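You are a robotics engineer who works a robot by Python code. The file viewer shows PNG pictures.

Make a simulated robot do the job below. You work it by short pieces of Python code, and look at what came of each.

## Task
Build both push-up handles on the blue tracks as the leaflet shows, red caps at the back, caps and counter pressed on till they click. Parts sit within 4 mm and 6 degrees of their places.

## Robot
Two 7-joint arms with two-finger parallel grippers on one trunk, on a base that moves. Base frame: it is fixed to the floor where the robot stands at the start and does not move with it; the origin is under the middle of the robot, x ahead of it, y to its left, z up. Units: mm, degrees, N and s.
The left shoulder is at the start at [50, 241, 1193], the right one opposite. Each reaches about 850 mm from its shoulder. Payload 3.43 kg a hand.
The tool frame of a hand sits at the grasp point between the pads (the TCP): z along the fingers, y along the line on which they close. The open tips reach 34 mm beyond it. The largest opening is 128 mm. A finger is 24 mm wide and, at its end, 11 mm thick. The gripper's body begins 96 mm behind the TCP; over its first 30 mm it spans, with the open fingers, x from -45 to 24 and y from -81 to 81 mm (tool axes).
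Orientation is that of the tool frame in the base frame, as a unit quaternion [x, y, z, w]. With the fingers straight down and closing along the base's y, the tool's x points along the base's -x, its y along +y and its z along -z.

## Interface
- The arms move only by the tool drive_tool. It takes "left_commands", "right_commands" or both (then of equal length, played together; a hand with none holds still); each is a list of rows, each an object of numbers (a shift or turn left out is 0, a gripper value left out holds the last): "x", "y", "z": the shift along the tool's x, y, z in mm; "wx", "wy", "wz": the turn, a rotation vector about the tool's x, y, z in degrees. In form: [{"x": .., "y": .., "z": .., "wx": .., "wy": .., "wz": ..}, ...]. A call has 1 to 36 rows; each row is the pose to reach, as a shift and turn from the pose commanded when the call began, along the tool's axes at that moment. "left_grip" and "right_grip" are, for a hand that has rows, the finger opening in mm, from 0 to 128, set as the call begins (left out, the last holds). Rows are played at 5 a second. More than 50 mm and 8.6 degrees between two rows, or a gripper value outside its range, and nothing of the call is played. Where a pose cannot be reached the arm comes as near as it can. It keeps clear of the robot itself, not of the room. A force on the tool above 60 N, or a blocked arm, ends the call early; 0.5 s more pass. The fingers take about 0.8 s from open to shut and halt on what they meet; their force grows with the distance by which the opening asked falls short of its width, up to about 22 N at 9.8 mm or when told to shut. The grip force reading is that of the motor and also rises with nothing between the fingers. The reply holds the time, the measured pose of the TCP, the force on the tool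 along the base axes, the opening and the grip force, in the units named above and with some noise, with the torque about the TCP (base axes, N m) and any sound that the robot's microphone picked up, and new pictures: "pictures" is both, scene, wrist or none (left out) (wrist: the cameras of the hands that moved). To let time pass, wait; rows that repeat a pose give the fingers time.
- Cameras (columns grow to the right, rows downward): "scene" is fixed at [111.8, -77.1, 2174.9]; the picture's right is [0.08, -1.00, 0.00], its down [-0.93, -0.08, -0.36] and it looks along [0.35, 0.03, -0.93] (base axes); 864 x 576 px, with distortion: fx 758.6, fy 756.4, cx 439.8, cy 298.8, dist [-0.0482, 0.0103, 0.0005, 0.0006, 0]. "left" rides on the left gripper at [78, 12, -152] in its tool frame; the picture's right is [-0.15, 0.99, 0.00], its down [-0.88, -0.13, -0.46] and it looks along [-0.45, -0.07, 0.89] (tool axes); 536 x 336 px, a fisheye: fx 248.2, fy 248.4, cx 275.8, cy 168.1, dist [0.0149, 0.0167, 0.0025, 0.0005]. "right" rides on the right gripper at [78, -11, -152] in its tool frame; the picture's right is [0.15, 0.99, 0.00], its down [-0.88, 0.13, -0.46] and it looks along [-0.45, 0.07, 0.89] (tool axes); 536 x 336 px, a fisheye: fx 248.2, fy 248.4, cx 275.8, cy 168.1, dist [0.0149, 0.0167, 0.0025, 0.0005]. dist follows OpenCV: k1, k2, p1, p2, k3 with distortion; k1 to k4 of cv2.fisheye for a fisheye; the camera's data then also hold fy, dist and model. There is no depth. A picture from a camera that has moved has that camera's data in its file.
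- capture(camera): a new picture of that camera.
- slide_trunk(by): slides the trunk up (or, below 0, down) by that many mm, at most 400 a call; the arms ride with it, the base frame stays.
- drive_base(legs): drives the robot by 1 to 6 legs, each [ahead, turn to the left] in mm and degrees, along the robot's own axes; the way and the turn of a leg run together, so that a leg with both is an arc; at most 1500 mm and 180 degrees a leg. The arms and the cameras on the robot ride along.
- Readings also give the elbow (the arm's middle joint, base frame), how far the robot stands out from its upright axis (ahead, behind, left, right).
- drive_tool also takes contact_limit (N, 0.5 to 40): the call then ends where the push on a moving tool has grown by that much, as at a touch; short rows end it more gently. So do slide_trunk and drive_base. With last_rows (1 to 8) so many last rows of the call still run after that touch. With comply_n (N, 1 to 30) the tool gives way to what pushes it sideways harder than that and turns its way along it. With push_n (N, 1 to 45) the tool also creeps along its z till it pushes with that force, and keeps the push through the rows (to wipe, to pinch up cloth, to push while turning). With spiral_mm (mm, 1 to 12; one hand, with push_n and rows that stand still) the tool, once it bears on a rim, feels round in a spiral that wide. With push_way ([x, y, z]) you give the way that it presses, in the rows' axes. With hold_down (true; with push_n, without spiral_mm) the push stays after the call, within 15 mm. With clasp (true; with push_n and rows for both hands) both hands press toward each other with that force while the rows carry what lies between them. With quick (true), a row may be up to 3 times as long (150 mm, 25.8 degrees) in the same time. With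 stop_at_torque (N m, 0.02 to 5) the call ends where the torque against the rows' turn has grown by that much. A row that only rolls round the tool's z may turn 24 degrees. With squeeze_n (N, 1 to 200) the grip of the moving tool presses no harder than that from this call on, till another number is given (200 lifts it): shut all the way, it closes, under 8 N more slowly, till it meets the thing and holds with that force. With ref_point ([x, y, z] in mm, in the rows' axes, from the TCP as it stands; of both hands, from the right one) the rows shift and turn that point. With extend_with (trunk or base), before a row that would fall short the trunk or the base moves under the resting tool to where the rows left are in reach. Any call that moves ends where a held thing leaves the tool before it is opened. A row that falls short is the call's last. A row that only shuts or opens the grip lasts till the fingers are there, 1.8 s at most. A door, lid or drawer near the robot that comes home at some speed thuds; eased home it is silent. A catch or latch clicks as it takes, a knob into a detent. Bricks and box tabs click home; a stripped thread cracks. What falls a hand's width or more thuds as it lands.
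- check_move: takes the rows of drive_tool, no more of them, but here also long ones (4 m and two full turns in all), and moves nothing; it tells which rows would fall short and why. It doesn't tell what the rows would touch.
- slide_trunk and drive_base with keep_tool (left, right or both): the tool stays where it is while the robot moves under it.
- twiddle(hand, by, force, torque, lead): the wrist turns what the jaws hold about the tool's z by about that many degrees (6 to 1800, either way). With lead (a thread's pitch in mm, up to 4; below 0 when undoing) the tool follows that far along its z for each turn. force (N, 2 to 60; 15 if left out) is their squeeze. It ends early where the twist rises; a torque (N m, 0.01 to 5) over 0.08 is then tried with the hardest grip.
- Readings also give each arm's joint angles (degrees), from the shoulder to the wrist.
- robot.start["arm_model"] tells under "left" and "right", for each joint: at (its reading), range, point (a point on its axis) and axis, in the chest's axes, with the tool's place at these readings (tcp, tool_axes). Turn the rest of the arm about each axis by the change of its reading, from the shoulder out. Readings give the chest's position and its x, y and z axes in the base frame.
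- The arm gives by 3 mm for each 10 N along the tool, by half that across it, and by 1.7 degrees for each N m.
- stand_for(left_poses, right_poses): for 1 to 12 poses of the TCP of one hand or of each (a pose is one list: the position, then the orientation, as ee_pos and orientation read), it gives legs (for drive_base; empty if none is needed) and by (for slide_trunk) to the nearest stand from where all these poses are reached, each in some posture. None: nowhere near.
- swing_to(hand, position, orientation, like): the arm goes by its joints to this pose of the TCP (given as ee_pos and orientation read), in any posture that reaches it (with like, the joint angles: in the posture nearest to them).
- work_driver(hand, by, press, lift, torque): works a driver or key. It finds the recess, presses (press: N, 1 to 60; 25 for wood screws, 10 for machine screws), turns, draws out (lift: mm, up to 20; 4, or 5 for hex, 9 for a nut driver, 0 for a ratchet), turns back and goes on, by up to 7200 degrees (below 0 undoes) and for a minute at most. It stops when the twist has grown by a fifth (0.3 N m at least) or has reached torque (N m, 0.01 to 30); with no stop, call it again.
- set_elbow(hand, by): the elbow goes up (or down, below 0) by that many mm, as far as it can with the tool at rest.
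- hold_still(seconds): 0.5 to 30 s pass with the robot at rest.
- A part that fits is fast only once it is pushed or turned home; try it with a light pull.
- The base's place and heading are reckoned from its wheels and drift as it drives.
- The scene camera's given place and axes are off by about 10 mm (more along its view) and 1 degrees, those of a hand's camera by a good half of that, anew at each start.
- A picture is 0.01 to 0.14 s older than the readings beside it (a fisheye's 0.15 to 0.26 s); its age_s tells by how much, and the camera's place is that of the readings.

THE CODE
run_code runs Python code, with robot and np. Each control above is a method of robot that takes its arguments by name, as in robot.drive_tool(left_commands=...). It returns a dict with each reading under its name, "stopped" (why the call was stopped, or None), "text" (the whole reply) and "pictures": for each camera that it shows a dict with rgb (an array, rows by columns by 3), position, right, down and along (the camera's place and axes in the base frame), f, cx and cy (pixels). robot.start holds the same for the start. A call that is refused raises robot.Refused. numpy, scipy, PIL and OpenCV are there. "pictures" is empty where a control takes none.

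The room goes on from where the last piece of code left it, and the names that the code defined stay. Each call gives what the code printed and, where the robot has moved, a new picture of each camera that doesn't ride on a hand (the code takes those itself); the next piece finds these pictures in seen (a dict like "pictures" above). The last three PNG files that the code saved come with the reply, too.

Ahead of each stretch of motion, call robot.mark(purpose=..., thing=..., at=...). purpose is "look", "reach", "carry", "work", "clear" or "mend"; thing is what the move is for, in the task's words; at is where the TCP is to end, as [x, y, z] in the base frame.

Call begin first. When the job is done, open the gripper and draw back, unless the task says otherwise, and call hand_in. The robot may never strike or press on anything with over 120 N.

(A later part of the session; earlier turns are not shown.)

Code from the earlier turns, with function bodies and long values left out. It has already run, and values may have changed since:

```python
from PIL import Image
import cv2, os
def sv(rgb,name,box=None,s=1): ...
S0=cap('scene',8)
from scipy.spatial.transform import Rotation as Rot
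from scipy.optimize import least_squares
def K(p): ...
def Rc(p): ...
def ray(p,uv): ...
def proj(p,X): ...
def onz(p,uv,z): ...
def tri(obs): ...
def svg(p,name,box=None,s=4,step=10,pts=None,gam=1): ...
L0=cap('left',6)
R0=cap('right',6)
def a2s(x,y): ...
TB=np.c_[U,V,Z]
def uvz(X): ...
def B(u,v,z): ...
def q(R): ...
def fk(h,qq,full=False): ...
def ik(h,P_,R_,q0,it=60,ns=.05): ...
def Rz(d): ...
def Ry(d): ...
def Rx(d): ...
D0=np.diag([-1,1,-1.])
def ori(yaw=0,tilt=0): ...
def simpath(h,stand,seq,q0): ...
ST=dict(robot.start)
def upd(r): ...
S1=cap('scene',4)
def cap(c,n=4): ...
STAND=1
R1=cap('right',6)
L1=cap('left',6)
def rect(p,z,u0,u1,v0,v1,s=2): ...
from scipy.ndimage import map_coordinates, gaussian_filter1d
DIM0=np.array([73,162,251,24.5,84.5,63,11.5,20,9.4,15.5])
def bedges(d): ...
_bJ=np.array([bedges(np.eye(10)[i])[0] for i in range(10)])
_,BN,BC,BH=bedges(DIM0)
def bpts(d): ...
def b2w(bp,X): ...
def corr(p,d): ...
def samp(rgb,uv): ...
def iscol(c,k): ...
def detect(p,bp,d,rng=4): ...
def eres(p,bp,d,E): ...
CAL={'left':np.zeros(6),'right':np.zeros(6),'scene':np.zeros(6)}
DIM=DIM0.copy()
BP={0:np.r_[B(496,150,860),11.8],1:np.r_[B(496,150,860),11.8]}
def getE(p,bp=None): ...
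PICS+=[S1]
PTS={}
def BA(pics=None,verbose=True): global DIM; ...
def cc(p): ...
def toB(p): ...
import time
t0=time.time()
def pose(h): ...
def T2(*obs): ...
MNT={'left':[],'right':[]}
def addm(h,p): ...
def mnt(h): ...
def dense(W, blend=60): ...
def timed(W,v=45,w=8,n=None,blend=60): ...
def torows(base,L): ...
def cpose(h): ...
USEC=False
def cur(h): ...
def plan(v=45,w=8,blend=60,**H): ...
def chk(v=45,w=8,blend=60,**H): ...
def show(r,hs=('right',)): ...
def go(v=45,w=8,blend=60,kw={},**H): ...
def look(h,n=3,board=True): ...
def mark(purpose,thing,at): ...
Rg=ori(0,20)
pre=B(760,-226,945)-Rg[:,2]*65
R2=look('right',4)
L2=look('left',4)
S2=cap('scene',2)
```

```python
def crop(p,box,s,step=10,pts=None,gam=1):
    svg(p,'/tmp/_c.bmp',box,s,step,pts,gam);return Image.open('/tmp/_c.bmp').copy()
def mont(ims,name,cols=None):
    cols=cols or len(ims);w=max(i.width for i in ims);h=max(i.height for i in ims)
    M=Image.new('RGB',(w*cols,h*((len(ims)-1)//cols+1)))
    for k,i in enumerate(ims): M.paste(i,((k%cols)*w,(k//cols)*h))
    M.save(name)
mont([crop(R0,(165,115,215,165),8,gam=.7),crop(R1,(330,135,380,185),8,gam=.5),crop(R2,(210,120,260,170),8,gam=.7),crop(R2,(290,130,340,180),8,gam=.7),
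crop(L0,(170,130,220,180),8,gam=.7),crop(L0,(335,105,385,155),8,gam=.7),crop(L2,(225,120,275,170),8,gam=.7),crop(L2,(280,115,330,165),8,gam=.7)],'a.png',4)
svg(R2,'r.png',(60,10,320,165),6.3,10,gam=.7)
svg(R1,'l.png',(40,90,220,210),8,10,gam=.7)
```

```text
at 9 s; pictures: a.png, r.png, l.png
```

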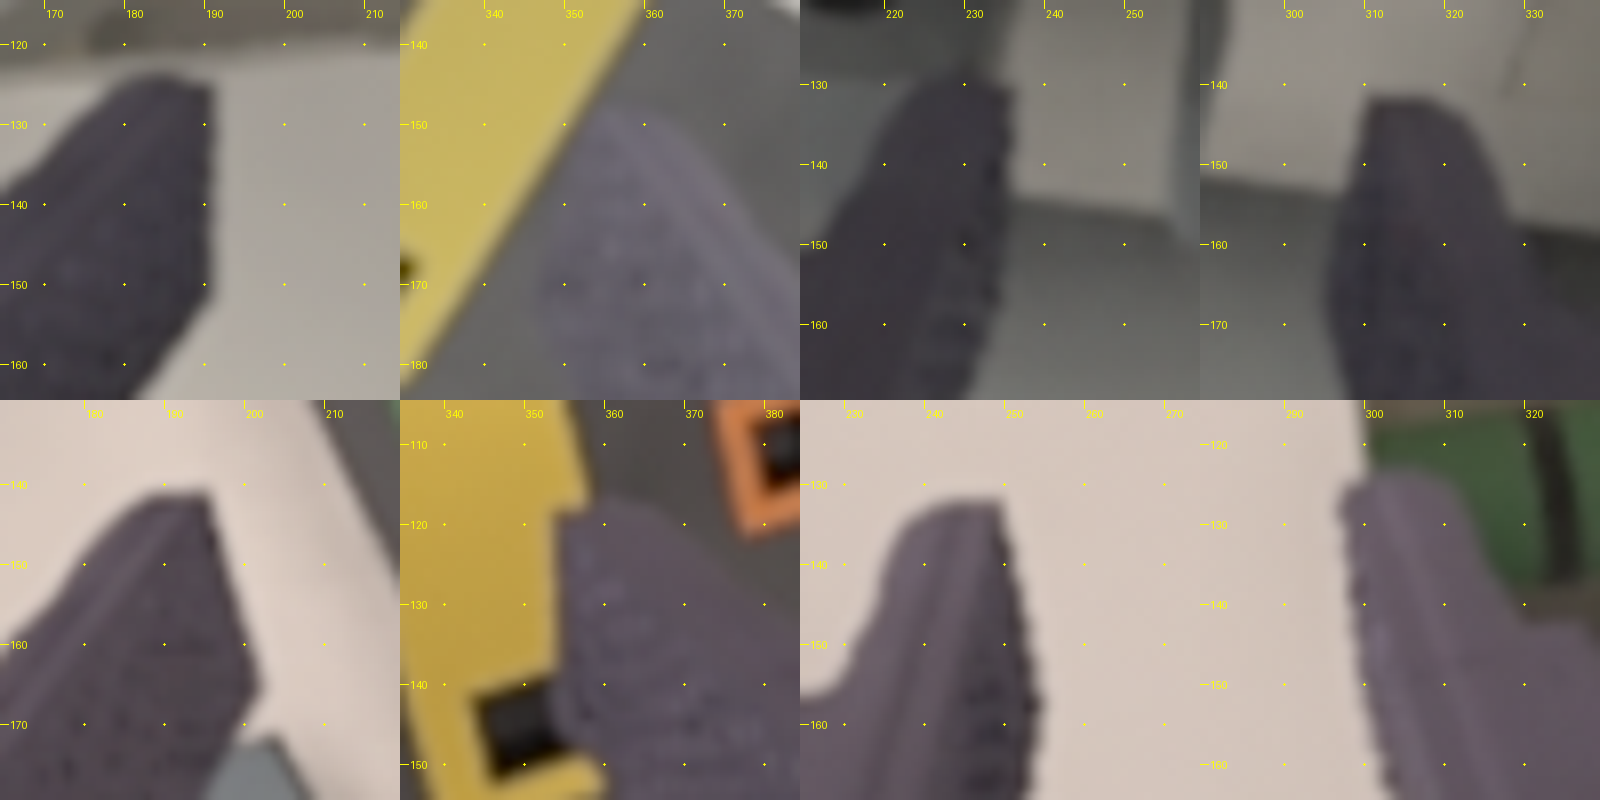

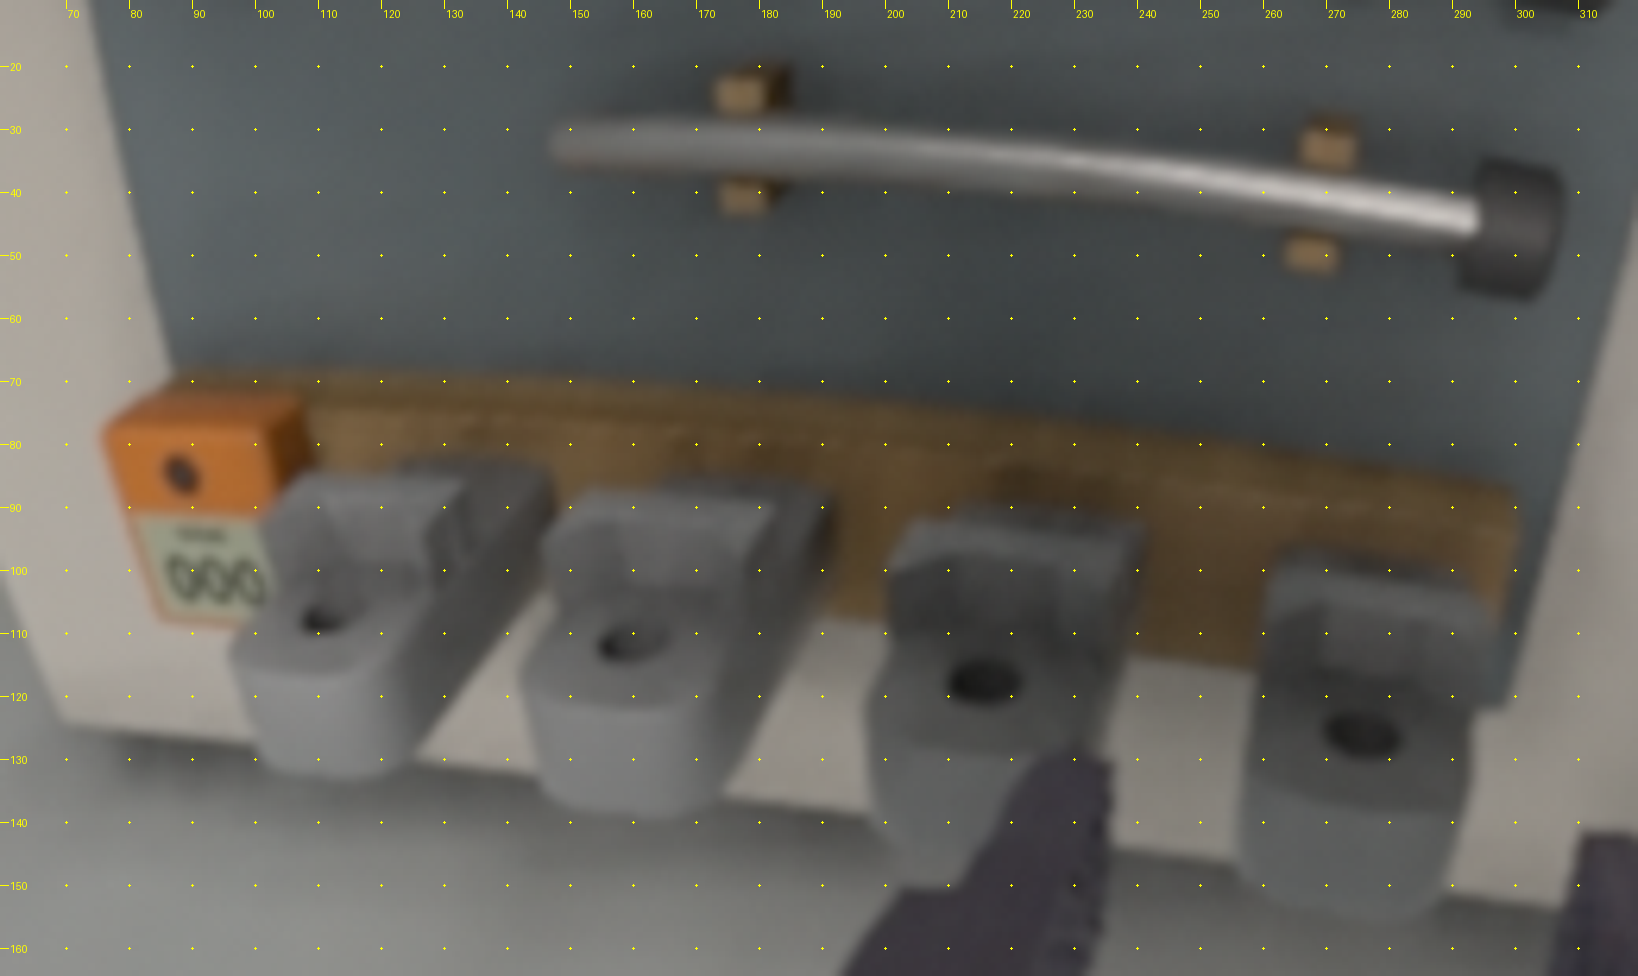

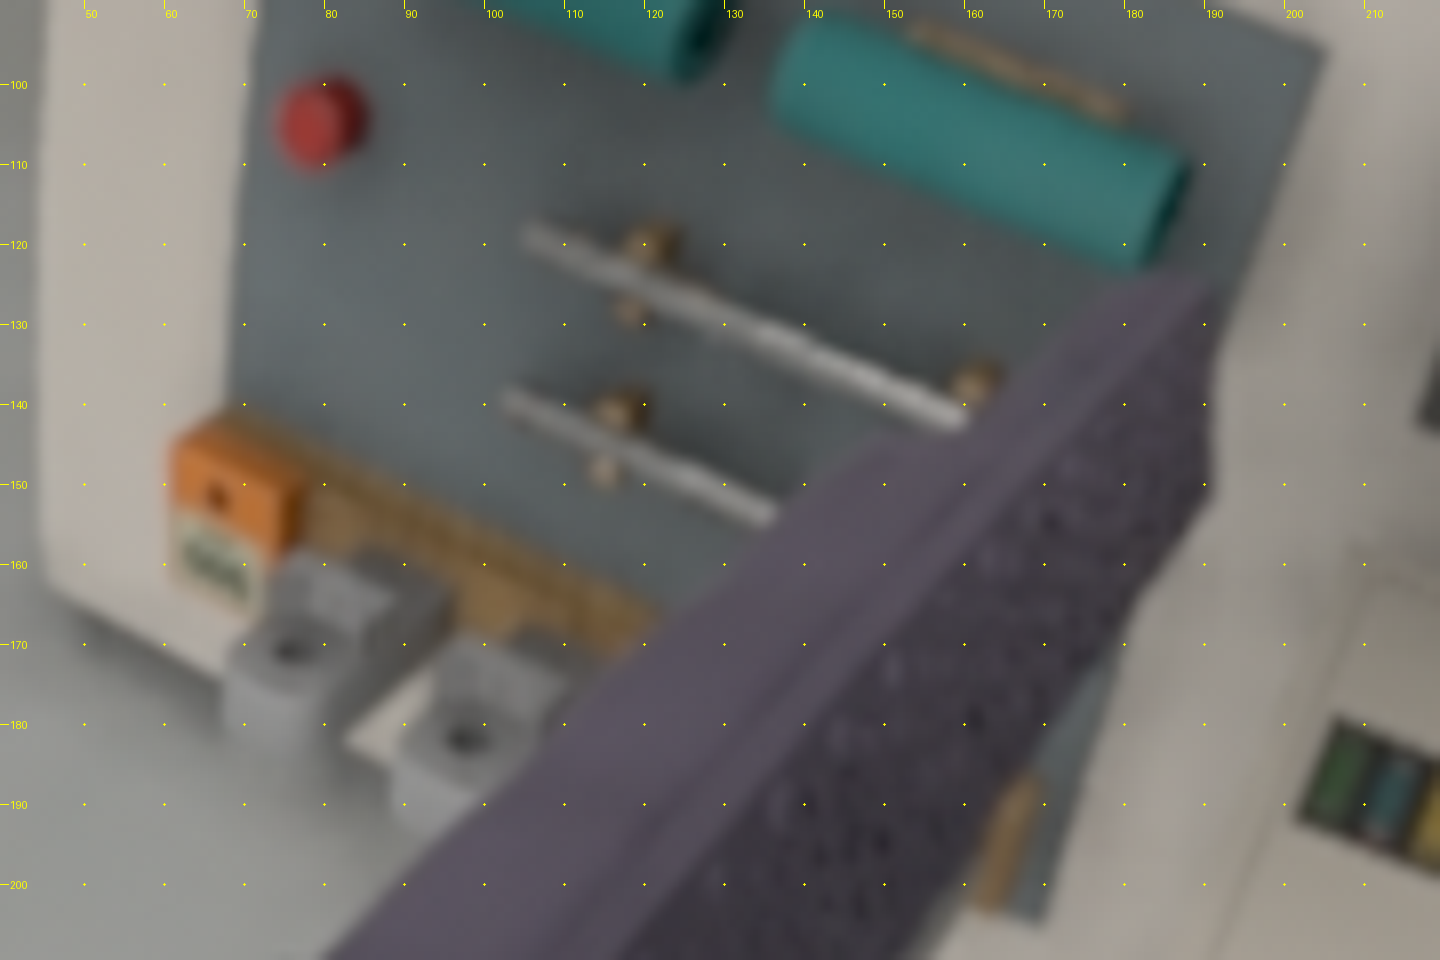

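```python
FING=[('right',128.1,-1,1,(191.3,124.8),.5),('right',128.1,-1,-1,(191.2,151.8),.7),('right',128.1,1,1,(353,148),1),('right',128.1,1,-1,(346,173.5),1.5),
('right',56.2,-1,1,(236.3,130),.5),('right',56.2,-1,-1,(234.6,157),1),('right',56.2,1,1,(310.5,141.5),.5),('right',56.2,1,-1,(304.7,168),.8),
('left',127.9,-1,1,(195.4,140.8),.5),('left',127.9,-1,-1,(202.5,166),.7),('left',127.9,1,1,(353.7,118.2),.5),('left',127.9,1,-1,(353.3,144),1.2),
('left',35.9,-1,1,(249.7,131.8),.5),('left',35.9,-1,-1,(255.2,157.5),1.2),('left',35.9,1,1,(297,124.6),.5)]
def toolcam(h,cal=None):
    p=dict(R1 if h=='right' else L1);t,R=mnt(h);p['position']=t;p['right'],p['down'],p['along']=R.T
    return corr(p,CAL[h] if cal is None else cal)
EXTRA=[]
def BA(pics=None,verbose=True,last=6):
    global DIM,XP
    pics=PICS if pics is None else pics
    names=[k for k in PTS if len(PTS[k])>1];used={id(p) for k in names for p,_ in PTS[k]}
    pics=[p for p in pics if len(p['E']) or id(p) in used]
    cams=['left','right','scene'];st=sorted({p['stand'] for p in pics})
    idx={id(p):i for i,p in enumerate(pics)}
    X0=[tri([(toB(p),uv) for p,uv in PTS[k]])[0] for k in names]
    x0=np.r_[np.concatenate([CAL[c] for c in cams]),DIM,BP[st[-1]][2],np.concatenate([BP[s][[0,1,3]] for s in st]),np.zeros(7*len(pics)),np.ravel(X0),np.zeros(4)]
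    o1=29;o2=o1+3*len(st);o3=o2+7*len(pics);tc0={h:toolcam(h,np.zeros(6)) for h in cams[:2]}
    def un(x):
        return {c:x[6*i:6*i+6] for i,c in enumerate(cams)},x[18:28],{s:np.r_[x[o1+3*i:o1+3*i+2],x[28],x[o1+3*i+2]] for i,s in enumerate(st)}
    cache={}
    pobs=[[(j,uv) for j,k in enumerate(names) for pp,uv in PTS[k] if pp is p] for p in pics]
    def f(x):
        cal,d,bp=un(x);g=x[-4:];r=[cal['left']/[4,4,4,.4,.4,.4],cal['right']/[4,4,4,.4,.4,.4],cal['scene']/[8,8,15,.7,.7,.7],g/[.7,2,.5,.7]]
        XX=x[o3:-4].reshape(-1,3)
        for i,p in enumerate(pics):
            e=x[o2+7*i:o2+7*i+7];js=[j for j,_ in pobs[i]]
            key=(i,np.r_[e,cal[p['cam']],d,bp[p['stand']],XX[js].ravel()].tobytes())
            if key not in cache:
                c=corr(corr(p,cal[p['cam']]),e);rr=[e/[.3,.3,.3,.08,.08,.08,.5]]
                if len(p['E']): rr.append((eres(c,bp[p['stand']],d,p['E'])+e[6])/.5)
                if js: rr.append((proj(c,b2w(bp[p['stand']],XX[js]))-[uv for _,uv in pobs[i]]).ravel()/.5)
                cache[key]=np.concatenate(rr)
            r.append(cache[key])
        key=np.r_[x[:12],g].tobytes()
        if key not in cache:
            tc={h:corr(tc0[h],cal[h]) for h in tc0}
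            cache[key]=np.concatenate([(proj(tc[h],[g[0]+sx*(11.5+g[1]),sy*(w/2+g[2]),34+g[3]])[0]-uv)/s for h,w,sy,sx,uv,s in FING])
        r.append(cache[key])
        for e_ in EXTRA: r.append(np.atleast_1d(e_(cal,d,bp)))
        return np.concatenate(r)
    s=least_squares(f,x0,method='trf',x_scale='jac',max_nfev=10);cal,DIM,bp=un(s.x);CAL.update(cal);BP.update(bp)
    sd=np.sqrt(np.diag(np.linalg.pinv(s.jac.T@s.jac)))
    for i,p in enumerate(pics): p['e']=s.x[o2+7*i:o2+7*i+7]
    XP={k:s.x[o3+3*j:o3+3*j+3] for j,k in enumerate(names)}
    if verbose:
        print('cost',round(s.cost,1),'fing',s.x[-4:])
        for i,c in enumerate(cams): print(c,cal[c],sd[6*i:6*i+6])
        print('dim',DIM,sd[18:21]);print('bp',{k:np.r_[uvz(v[:3]),v[3]] for k,v in bp.items()},sd[28:o2])
        for p in pics[-last:]: print(p['cam'],len(p['E']),p['e'])
        if verbose>1:
          for j,k in enumerate(names): print(k,uvz(b2w(BP[STAND],XP[k])),sd[o3+3*j:o3+3*j+3],[float(np.round(np.linalg.norm(proj(toB(p),XP[k])[0]-uv),1)) for p,uv in PTS[k]])
PTS={'btn':[(R1,(66.7,151.7)),(S1,a2s(1080,277)),(R2,(88.3,84.6))],
'cr1':[(R1,(116.2,141.2)),(S1,a2s(681,578)),(R2,(177,24.4))],
'cr2':[(R1,(115,148)),(S1,a2s(670,515)),(R2,(177.4,40.9))],
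'cr3':[(S1,a2s(324,612)),(R2,(270.2,33))],
'cr4':[(S1,a2s(316,549)),(R2,(267.7,49.8))],
'trayBL':[(R1,(170,205)),(S1,a2s(80,280)),(R2,(298.2,122.3))],
'trayFL':[(S1,a2s(195,1192)),(L1,(77.5,94.3)),(R1,(205,95.7))],
'tabBR':[(R1,(45,163)),(R2,(69.3,124)),(S1,(620,157))],
'h1':[(R2,(275.7,126)),(L1,(63,210)),(S1,a2s(228,280))],
'h2':[(R2,(215.8,117.6)),(L1,(45.5,205)),(S1,a2s(447,260))],
'h3':[(R2,(160,111.5)),(R1,(98,182)),(S1,a2s(665,243))],
}
BA(verbose=2)
for h in MNT: print([m[0] for m in MNT[h]])
```

```text
cost 145.4 fing [-0.26  0.17  0.94 -0.51]
left [-3.22  8.94  2.96  0.4   0.83 -0.14] [0.28 0.73 1.1  0.08 0.06 0.07]
right [ 0.24  0.05  4.95 -0.16  0.51 -0.34] [0.35 0.76 1.11 0.1  0.08 0.07]
scene [ -1.91  -1.04 -28.59   0.03   0.97  -0.89] [2.93 4.2  1.62 0.19 0.15 0.12]
dim [ 72.25 160.52 248.85  23.98  83.27  62.64  11.4   20.06   9.09  15.1 ] [0.08 0.14 0.22]
bp {0: array([500.04, 151.55, 863.79,  12.25]), 1: array([500.18, 152.76, 863.79,  12.22])} [1.11 0.94 0.47 0.09 0.79 0.38 0.06]
right 281 [-0.13  0.05  0.02 -0.   -0.04  0.    0.37]
left 362 [ 0.55  0.46 -0.57 -0.1  -0.06  0.11  0.29]
right 298 [-0.12  0.13 -0.05 -0.08 -0.01  0.02  0.34]
scene 294 [-0.   -0.   -0.01  0.    0.01 -0.01  0.08]
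right 0 [-0.15 -0.29 -0.11  0.11 -0.03 -0.04 -0.  ]
left 371 [-0.29 -0.05  0.29  0.06  0.28 -0.16  0.31]
btn [ 759.43 -466.93  888.19] [1.49 1.66 2.21] [0.1, 0.3, 0.2]
cr1 [ 691.15 -345.39  863.  ] [1.34 1.29 3.11] [0.3, 0.2, 0.2]
cr2 [ 710.69 -346.11  861.84] [1.63 1.41 3.42] [0.7, 0.3, 0.2]
cr3 [ 692.65 -245.04  859.78] [2.38 0.7  6.98] [0.2, 0.1]
cr4 [ 710.82 -244.96  862.91] [3.8  0.8  9.67] [0.2, 0.1]
trayBL [ 812.45 -191.04  843.76] [2.35 0.63 3.35] [0.6, 0.2, 0.4]
trayFL [ 532.11 -191.07  842.67] [0.79 0.87 1.94] [0.5, 0.1, 0.5]
tabBR [ 872.46 -594.39  842.28] [2.09 2.15 2.57] [0.9, 0.3, 0.4]
h1 [ 765.61 -224.9   923.09] [1.1  0.56 1.48] [0.1, 0.1, 0.2]
h2 [ 766.7  -285.53  921.41] [1.3  0.8  1.74] [0.1, 0.1, 0.3]
h3 [ 763.52 -344.7   925.71] [2.1  1.44 2.82] [0.3, 0.3, 0.3]
[array([  79.11,   12.01, -151.06]), array([  77.28,   12.81, -152.5 ])]
[array([  77.78,  -10.21, -150.7 ]), array([  77.91,  -10.19, -152.38])]
at 9 s; pictures: none, as the robot has not moved
```

```python
def mnt(h):
    s=1 if h=='left' else -1
    a=np.array([-.451,-s*.067,.890]);a/=np.linalg.norm(a);r_=np.array([-s*.146,.9893,0]);r_-=a*(a@r_);r_/=np.linalg.norm(r_)
    return np.array([77.7,s*11.5,-151.6]),np.c_[r_,np.cross(a,r_),a]
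def fuse(p,tcp):
    t,R=mnt(p['cam']);Rt=Rc(p)@R.T;Pt=np.array(p['position'])-Rt@t
    p['dif']=np.r_[Pt-tcp[0],np.degrees(Rot.from_matrix(Rt@tcp[1].T).as_rotvec())]
    Rt=Rot.from_matrix([Rt,tcp[1]]).mean().as_matrix();Pt=(Pt+tcp[0])/2
    p['tcp']=(Pt,Rt);p['position']=Pt+Rt@t;p['right'],p['down'],p['along']=(Rt@R).T
for p in [R2,L2]: fuse(p,p['tcp']);print(p['dif'])
for p in [R0,L0]: fuse(p,(np.array(robot.start[p['cam']+'_ee_pos']),Rot.from_quat(robot.start[p['cam']+'_orientation']).as_matrix()));print(p['dif'])
fuse(L1,(np.array([450.8,299.0,1099.9]),Rot.from_quat([-0.247,0.969,0.0,0.001]).as_matrix()));fuse(R1,(np.array([476.6,19.7,1153.5]),Rot.from_quat([-0.247,0.969,0,0]).as_matrix()));print(L1['dif'],R1['dif'])
def cur(h):
    p=dict(robot.capture(camera=h)['pictures'][h]);p['cam']=h;fuse(p,pose(h));return p['tcp']
def look(h,n=3,board=True):
    p=cap(h,n);fuse(p,pose(h));p['w']=ST[h+'_width'];p['E']=np.zeros((0,5))
    if board: print(getE(p))
    PICS.append(p);return p
BA(verbose=2)
def onp(p,uv,ax,val):
    # intersect with a table-frame plane
    c=corr(cc(p),p.get('e',np.zeros(7)));d=uvz(ray(c,uv));o=uvz(c['position']);return o+d*((val-o[ax])/d[:,ax])[:,None]
print('front',onp(R2,[(275.7,126),(269.5,125),(282,127),(258.5,124),(293.3,128),(274,137.5),(276,116.5)],0,765.6))
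for z in (938,940,942): print('top back',onp(R2,[(272,155)],2,z))
print('p3 side',onp(R2,[(182.3,89.5),(190.5,87.5),(192,93),(175.5,103),(174,135)],1,-328))
print('p4 side',onp(R2,[(133.5,85.5),(146.5,84.5),(148,90),(146,102),(127,95)],1,-388))
print('rack',onp(R2,[(300,93),(240,114),(258,115.5),(200,79),(110,73)],2,864))
```

```text
[-0.69  1.22  0.7  -0.13 -0.06  0.14]
[0.01 1.48 0.82 0.01 0.05 0.06]
[ 0.73  0.34 -0.88  0.15 -0.01 -0.07]
[ 0.    0.3   0.25 -0.16 -0.1   0.04]
[-1.91 -0.17 -0.74  0.01  0.16  0.03] [-0.85  0.87 -1.04 -0.04  0.1  -0.1 ]
cost 142.3 fing [-0.32  0.15  0.88 -0.44]
left [-2.21  8.14  2.74  0.41  0.84 -0.2 ] [0.28 0.73 1.1  0.08 0.06 0.07]
right [ 1.24  0.02  5.61 -0.13  0.57 -0.34] [0.35 0.76 1.11 0.1  0.08 0.07]
scene [ -2.58  -0.81 -28.49   0.02   0.95  -0.93] [2.93 4.2  1.62 0.19 0.15 0.12]
dim [ 72.24 160.5  248.81  23.96  83.22  62.62  11.41  20.06   9.1   15.08] [0.08 0.14 0.22]
bp {0: array([499.34, 152.77, 863.79,  12.29]), 1: array([499.83, 153.45, 863.79,  12.26])} [1.11 0.94 0.47 0.09 0.79 0.38 0.06]
right 281 [-0.15  0.06 -0.02 -0.02 -0.02  0.02  0.38]
left 362 [ 0.5   0.28 -0.48 -0.02 -0.03  0.13  0.3 ]
right 298 [-0.1   0.11  0.03 -0.05 -0.03  0.03  0.35]
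scene 294 [-0.   -0.   -0.01  0.    0.01 -0.01  0.09]
right 0 [-0.15 -0.21 -0.12  0.08 -0.03 -0.07  0.  ]
left 371 [-0.25  0.03  0.25  0.03  0.28 -0.17  0.32]
btn [ 759.91 -466.16  887.1 ] [1.49 1.66 2.22] [0.1, 0.3, 0.2]
cr1 [ 691.56 -344.57  862.13] [1.34 1.29 3.11] [0.4, 0.2, 0.2]
cr2 [ 711.05 -345.25  861.06] [1.63 1.41 3.42] [0.7, 0.3, 0.2]
cr3 [ 693.41 -244.29  857.91] [2.37 0.69 6.96] [0.2, 0.1]
cr4 [ 711.77 -244.23  860.71] [3.78 0.79 9.63] [0.3, 0.1]
trayBL [ 813.   -190.17  842.72] [2.34 0.64 3.35] [0.5, 0.3, 0.5]
trayFL [ 531.98 -190.25  842.83] [0.79 0.87 1.94] [0.4, 0.1, 0.5]
tabBR [ 873.16 -593.72  840.86] [2.09 2.15 2.58] [1.0, 0.4, 0.3]
h1 [ 765.67 -224.2   922.84] [1.1  0.56 1.48] [0.1, 0.1, 0.2]
h2 [ 766.55 -284.61  921.39] [1.29 0.8  1.73] [0.1, 0.2, 0.3]
h3 [ 763.73 -343.79  925.1 ] [2.1  1.44 2.83] [0.3, 0.3, 0.3]
front [[ 765.6  -224.22  923.11]
 [ 765.6  -230.41  922.98]
 [ 765.6  -217.93  923.18]
 [ 765.6  -241.25  923.94]
 [ 765.6  -206.57  921.95]
 [ 765.6  -224.89  941.13]
 [ 765.6  -224.76  906.75]]
top back [[ 791.24 -223.41  938.  ]]
top back [[ 789.34 -223.55  940.  ]]
top back [[ 787.43 -223.68  942.  ]]
p3 side [[ 752.8  -328.    896.87]
 [ 764.62 -328.    871.07]
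 [ 774.56 -328.    866.98]
 [ 756.49 -328.    918.2 ]
 [ 786.99 -328.    932.57]]
p4 side [[ 751.79 -388.    897.57]
 [ 766.5  -388.    868.85]
 [ 775.24 -388.    867.48]
 [ 786.89 -388.    877.6 ]
 [ 754.43 -388.    913.77]]
rack [[ 756.82 -200.13  864.  ]
 [ 799.19 -267.55  864.  ]
 [ 797.71 -244.86  864.  ]
 [ 755.95 -318.13  864.  ]
 [ 754.78 -444.52  864.  ]]
at 9 s; pictures: none, as the robot has not moved
```

```python
def grip(h,w,n=1,**kw):
    r=upd(robot.drive_tool(**{h+'_commands':[{'x':0}]*n,h+'_grip':w},**kw));show(r,[h]);return r
Rg=ori(0.1,20);G1=B(770.5,-224.4,939)
mark('reach','handle post',G1)
r=go(v=18,right=[(G1,Rg)],kw=dict(right_grip=44))
R3=look('right',3,False)
if not r['stopped'] and np.linalg.norm(ST['right_contact_force'])<4:
    grip('right',0)
    R4=look('right',3,False)
    mont([crop(R3,(190,80,350,230),5,gam=.7),crop(R4,(190,80,350,230),5,gam=.7)],'a.png')
svg(R3,'r.png',None,3,20,gam=.7)
```

```text
right uvz [ 770.55 -222.68  939.6 ] ypr [  0.3  -20.17   0.18] F [ 0.96  0.21 -0.2 ] T [-0.03 -0.01  0.  ] w 44.0 0.0 q [86.7, 61.4, -91.0, 88.4, -105.9, 71.6, -133.6] elb [ 456.85 -417.65 1182.5 ]
t 10.3 chest z 1192.0 stopped None ["right joints allow a turn about the tool's z of: [310.0, -40.0]", 'stops so far: 1']
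right uvz [ 769.52 -223.18  938.  ] ypr [  0.3  -20.17   0.18] F [ 0.3   0.45 -0.4 ] T [-0.01  0.02  0.01] w 35.8 22.1 q [86.7, 61.5, -91.0, 88.6, -106.0, 71.6, -133.6] elb [ 456.85 -417.65 1182.5 ]
t 11.4 chest z 1192.0 stopped None ["right joints allow a turn about the tool's z of: [310.0, -40.0]", 'stops so far: 1']
at 11 s; pictures: scene, a.png, r.png
```

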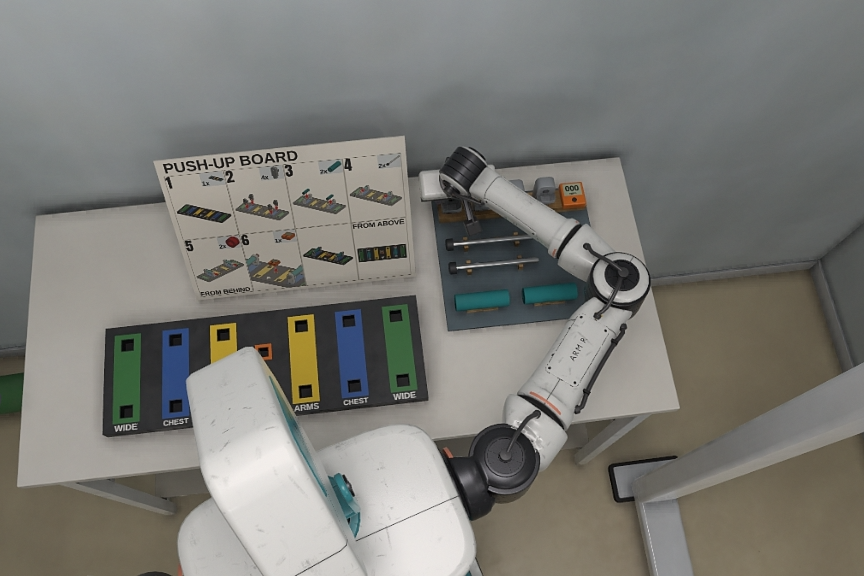

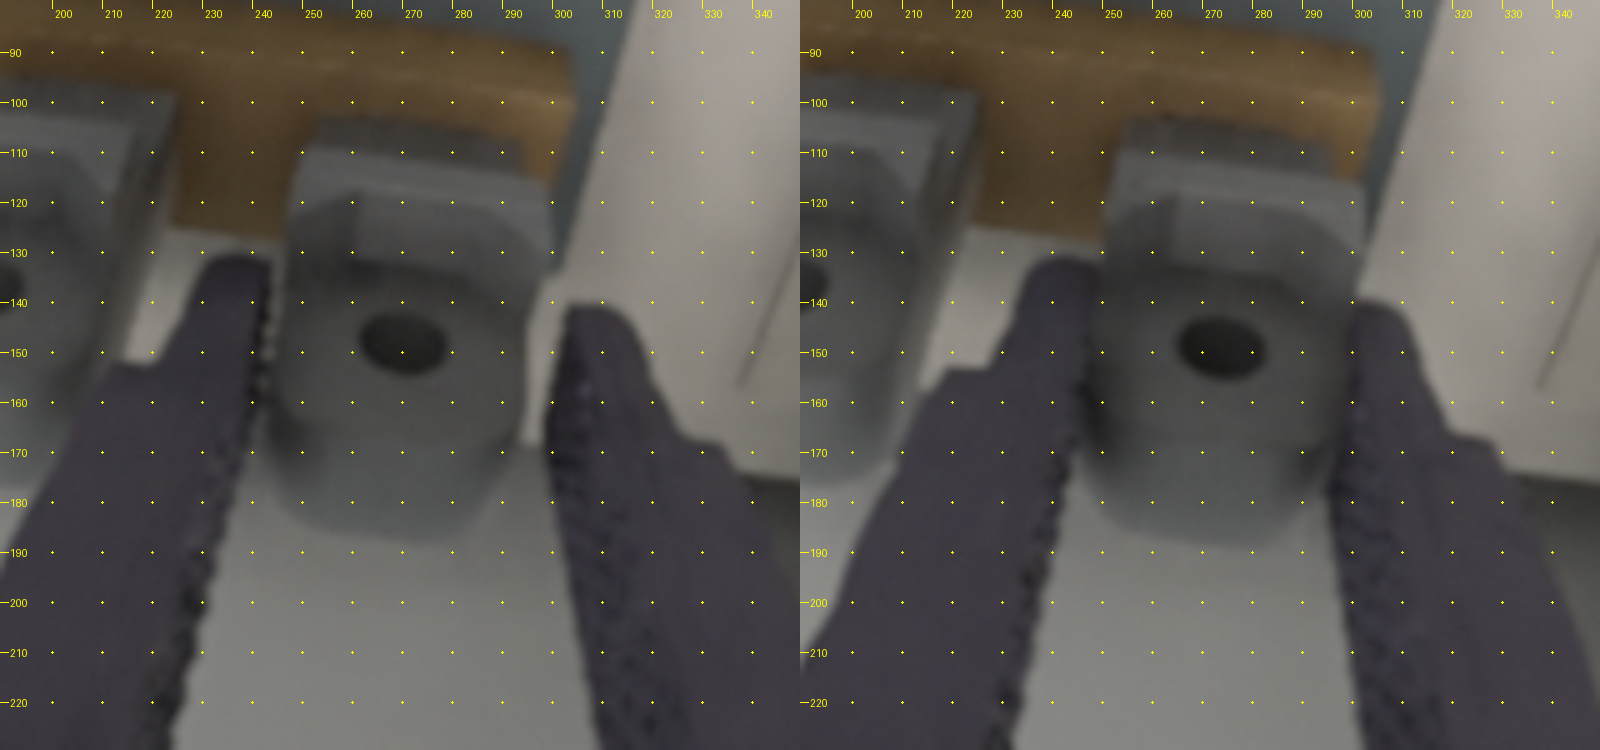

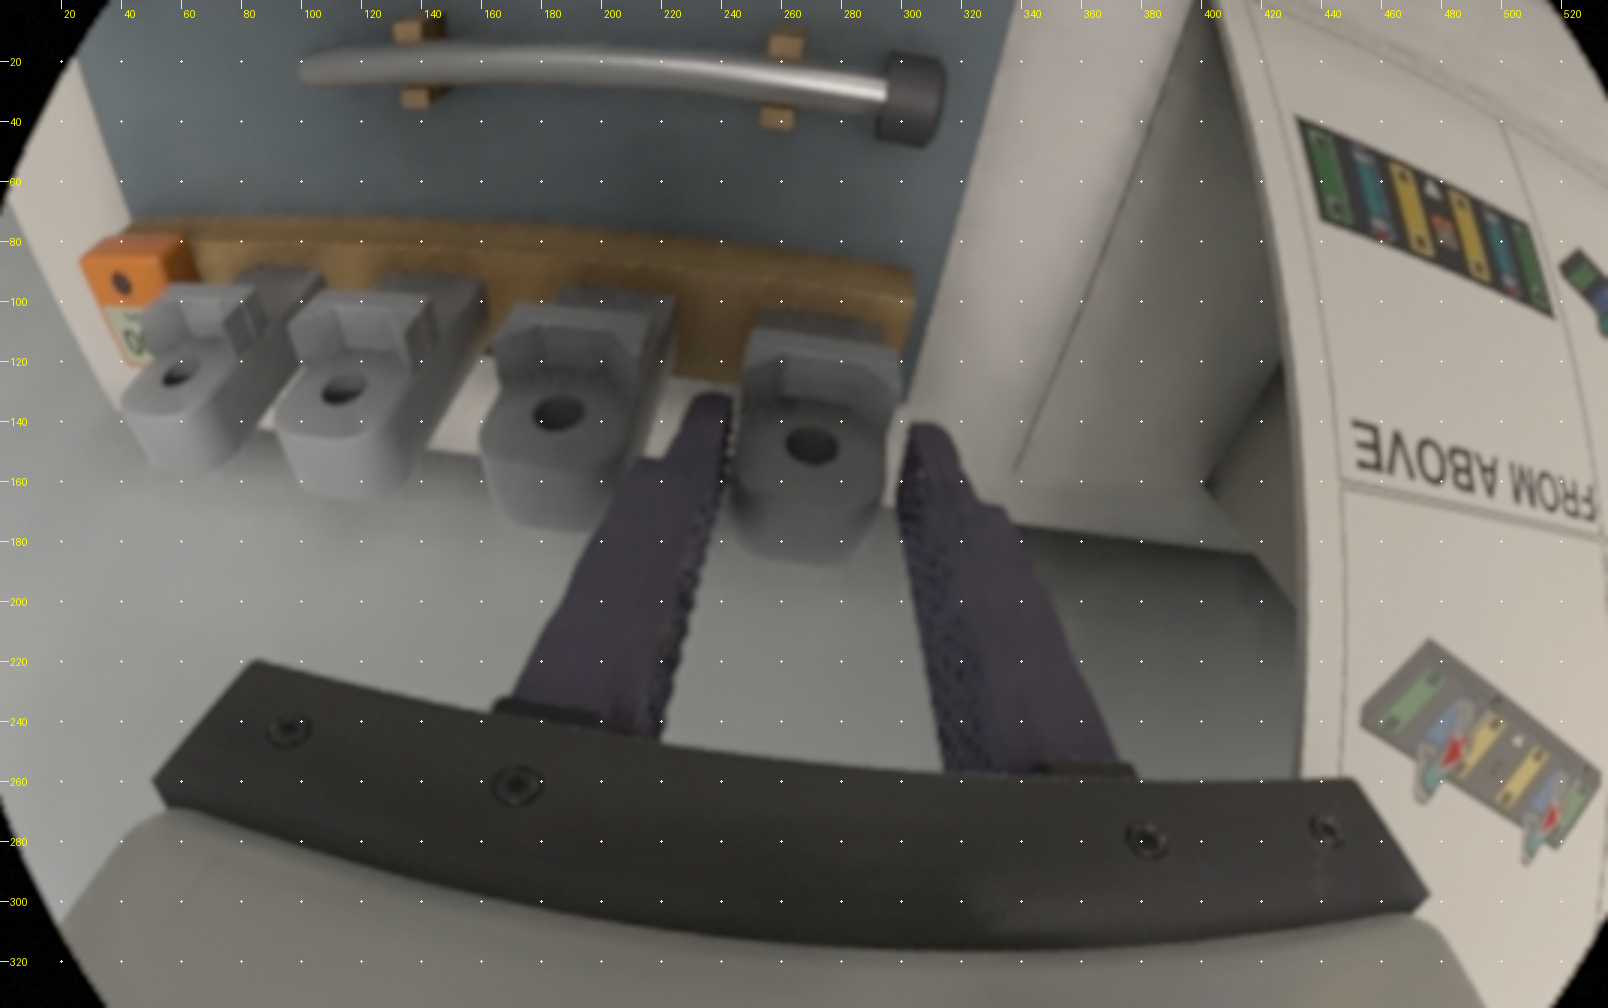

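```python
PTS['btn'].append((R3,(40.3,94)));PTS['cr1'].append((R3,(135.2,10.2)));PTS['cr2'].append((R3,(138,32.3)));PTS['cr3'].append((R3,(261.5,15)));PTS['cr4'].append((R3,(258.7,38.7)))
PTS['h1'].append((R3,(270.2,148.3)));PTS['h2'].append((R3,(185.8,137.3)));PTS['h3'].append((R3,(114.3,129)));PTS['trayBL'].append((R3,(301.8,134.3)))
BA(verbose=2)
def hole(side,fb): return b2w(BP[STAND],[fb*DIM[5],side*DIM[1],0])
def byaw(): return BP[STAND][3]-11.8
Rp=ori(byaw(),20.17)
hov=hole(-1,1)+B(-7.5,0,108)
W=[(B(770,-223.5,1000),ori(.3,20.17),22),(B(630,-200,1010),Rp),(hov+B(0,0,25),Rp,20),(hov,Rp)]
chk(right=W)
mark('carry','handle post',hov)
r=go(v=35,right=W)
R5=look('right',4);L5=look('left',3)
svg(R5,'r.png',None,3,20,gam=.8);svg(R5,'a.png',(220,70,330,190),9,10,gam=.6)
```

```text
cost 156.5 fing [-0.1   0.19  0.97 -0.51]
left [-2.25  7.98  2.17  0.39  0.84 -0.2 ] [0.28 0.73 1.07 0.08 0.06 0.07]
right [ 1.43 -0.29  4.84 -0.18  0.53 -0.32] [0.34 0.75 1.08 0.1  0.08 0.07]
scene [ -4.13  -0.77 -30.22   0.02   1.01  -0.93] [2.84 4.17 1.49 0.18 0.14 0.12]
dim [ 72.28 160.58 248.94  23.97  83.28  62.66  11.42  20.07   9.11  15.09] [0.08 0.14 0.21]
bp {0: array([499.24, 152.96, 864.08,  12.29]), 1: array([499.72, 153.27, 864.08,  12.27])} [1.1  0.93 0.46 0.09 0.78 0.36 0.05]
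left 362 [ 0.47  0.3  -0.5  -0.04 -0.04  0.13  0.3 ]
right 298 [-0.17  0.1  -0.   -0.05 -0.04 -0.    0.35]
scene 294 [-0.01 -0.   -0.01  0.    0.01 -0.01  0.09]
right 0 [-0.32 -0.07 -0.21  0.06 -0.02 -0.16 -0.  ]
left 371 [-0.25  0.06  0.25  0.03  0.29 -0.18  0.32]
right 0 [ 0.28 -0.21  0.11  0.02 -0.02  0.14 -0.  ]
btn [ 761.41 -467.68  886.35] [1.09 1.39 1.56] [0.1, 0.2, 0.8, 0.6]
cr1 [ 691.06 -344.72  864.57] [0.86 1.07 2.13] [0.2, 0.3, 0.7, 0.5]
cr2 [ 710.54 -345.41  863.  ] [1.07 1.17 2.35] [0.7, 0.2, 0.4, 0.3]
cr3 [ 690.1  -244.6   867.01] [1.48 0.53 5.  ] [0.4, 0.6, 0.4]
cr4 [ 707.22 -244.2   871.49] [2.75 0.64 7.56] [0.3, 0.6, 0.3]
trayBL [ 810.37 -189.95  846.47] [1.98 0.56 2.69] [0.6, 0.2, 0.9, 0.8]
trayFL [ 531.96 -190.7   843.04] [0.79 0.86 1.94] [0.4, 0.1, 0.5]
tabBR [ 873.5  -594.65  841.58] [2.01 2.07 2.47] [1.0, 0.4, 0.3]
h1 [ 765.5  -224.42  923.28] [1.06 0.43 1.31] [0.0, 0.0, 0.1, 0.0]
h2 [ 766.13 -285.11  922.63] [1.24 0.73 1.5 ] [0.4, 0.4, 0.2, 0.4]
h3 [ 764.46 -344.61  924.7 ] [1.36 1.1  1.65] [0.1, 0.4, 0.3, 0.1]
11 every row is in reach
right uvz [ 595.34 -108.74 1003.7 ] ypr [  0.23 -20.49  -0.07] F [0.73 0.05 0.3 ] T [ 0.01 -0.01  0.  ] w 0.2 15.4 q [95.2, 58.6, -89.1, 127.0, -105.1, 90.9, -95.6] elb [ 467.43 -407.09 1208.1 ]
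t 13.8 chest z 1192.1 stopped stopped in row 10 (right hand): the held thing left the tool; the commanded pose is now the measured one ["right joints allow a turn about the tool's z of: [270.0, -70.0]", 'stops so far: 1', 'stopped in row 10 (right hand): the held thing left the tool; the commanded pose is now the measured one']
(173, 173, np.float64(0.14), array([ 1.01, -0.46,  1.22, -0.02, -0.07, -0.03,  0.42]))
(370, 370, np.float64(0.135), array([ 2.24, -1.72,  0.03, -0.01, -0.05,  0.09,  0.31]))
at 14 s; pictures: scene, r.png, a.png
```

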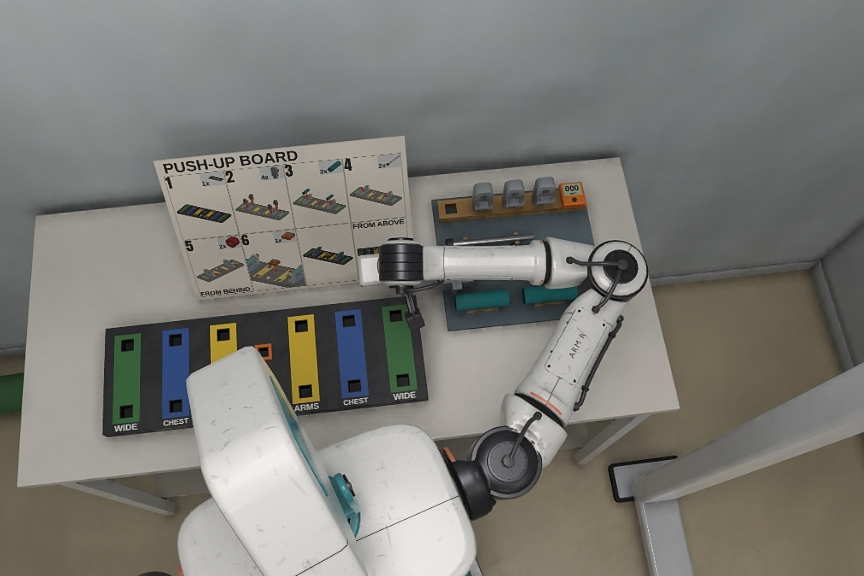

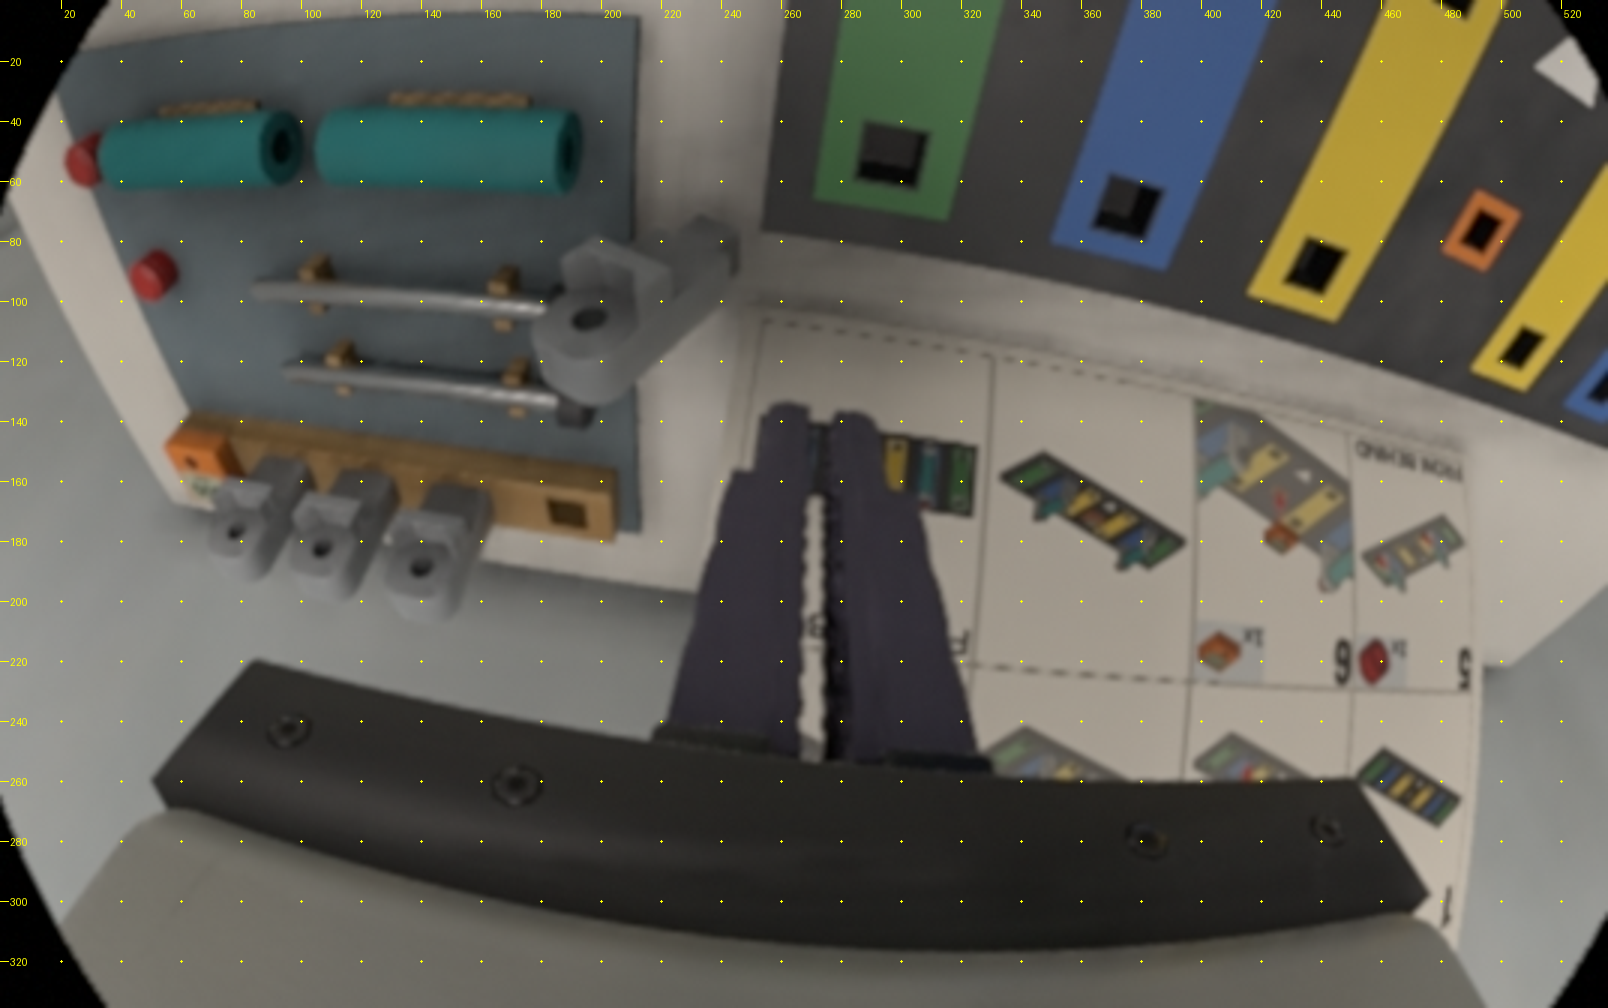

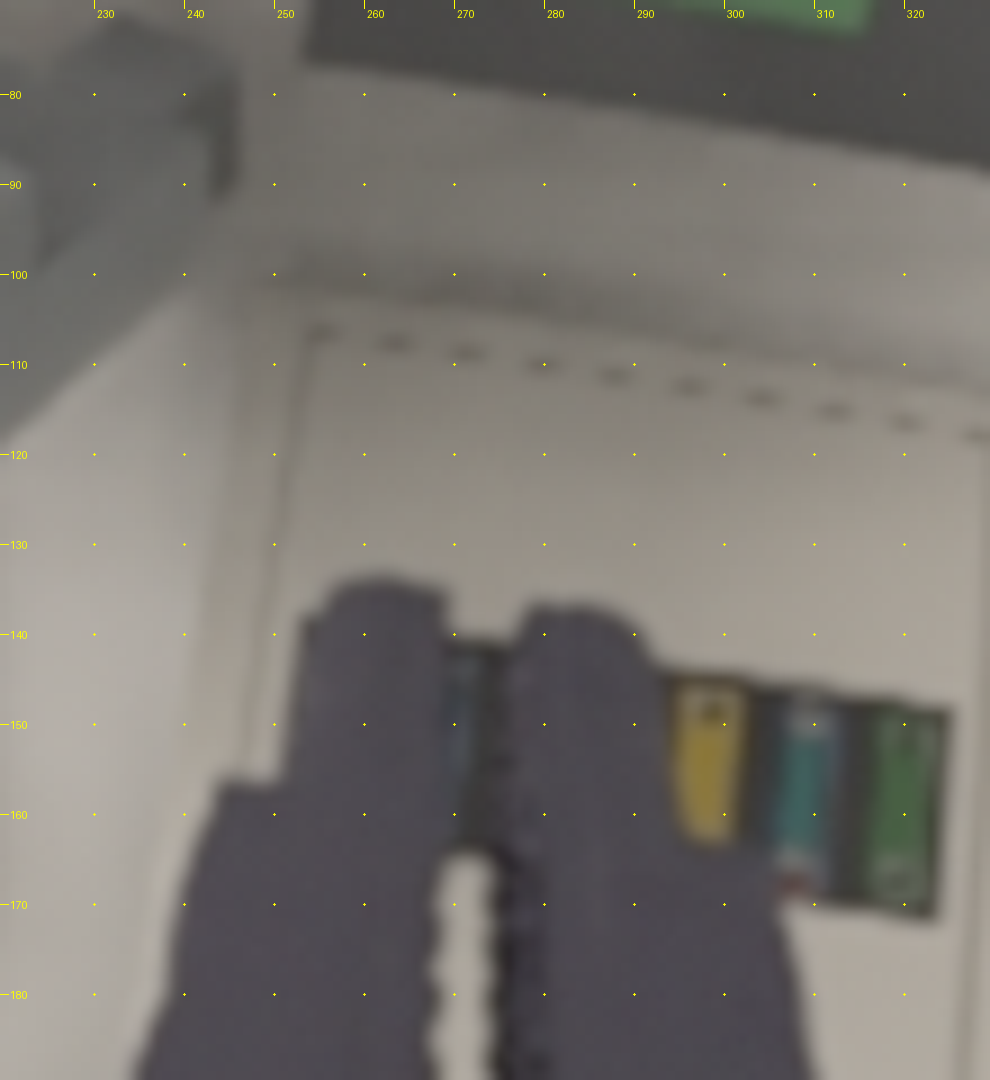

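```python
print(r['text'])
R6=cap('right',4);L6=cap('left',4);S6=cap('scene',4)
print(R6['age_s'],R6['position'],R5['position'])
svg(R6,'r.png',(150,50,330,190),8,10,gam=.7);svg(L6,'l.png',(0,150,130,290),8,10,gam=.7);svg(S6,'a.png',(340,170,620,340),5,10,gam=.8)
```

```text
clock: 13.8
left_ee_pos: [305.9, 646.2, 1062.2]
left_orientation: [-0.102, 0.995, -0.002, 0.0]
left_contact_force: [0.6, -1.1, 0.1]
left_ft_torque: [-0.01, 0.02, 0.0]
left_width: 35.9
left_gripper_force: 0.0
left_joint angles: [113.4, 65.7, -103.3, 82.8, 98.7, -99.2, 0.0]
left_elbow: [22.1, 568.9, 1246.9]
right_ee_pos: [605.0, 15.3, 1003.7]
right_orientation: [-0.103, 0.979, 0.018, 0.177]
right_contact_force: [0.7, 0.2, 0.3]
right_ft_torque: [0.01, -0.01, 0.0]
right_width: 0.2
right_gripper_force: 15.4
right_joint angles: [95.2, 58.6, -89.1, 127.0, -105.1, 90.9, -95.6]
right_elbow: [540.8, -302.9, 1208.1]
right joints allow a turn about the tool's z of: [270.0, -70.0]
trunk travel left (down, up): [-364.0, 37.0]
robot x, y, heading: [103.6, 28.1, 28.5]
stands out: [522.0, 280.0, 575.0, 554.0]
chest position: [104.2, 26.0, 1192.1]
chest axes: [[0.8785, 0.4777, 0.0002], [-0.4777, 0.8785, 0.0004], [0.0, -0.0004, 1.0]]
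stops so far: 1
stopped in row 10 (right hand): the held thing left the tool; the commanded pose is now the measured one
0.218 [ 484.   -22.  1117.7] [ 484.13  -21.99 1118.11]
at 14 s; pictures: r.png, l.png, a.png
```

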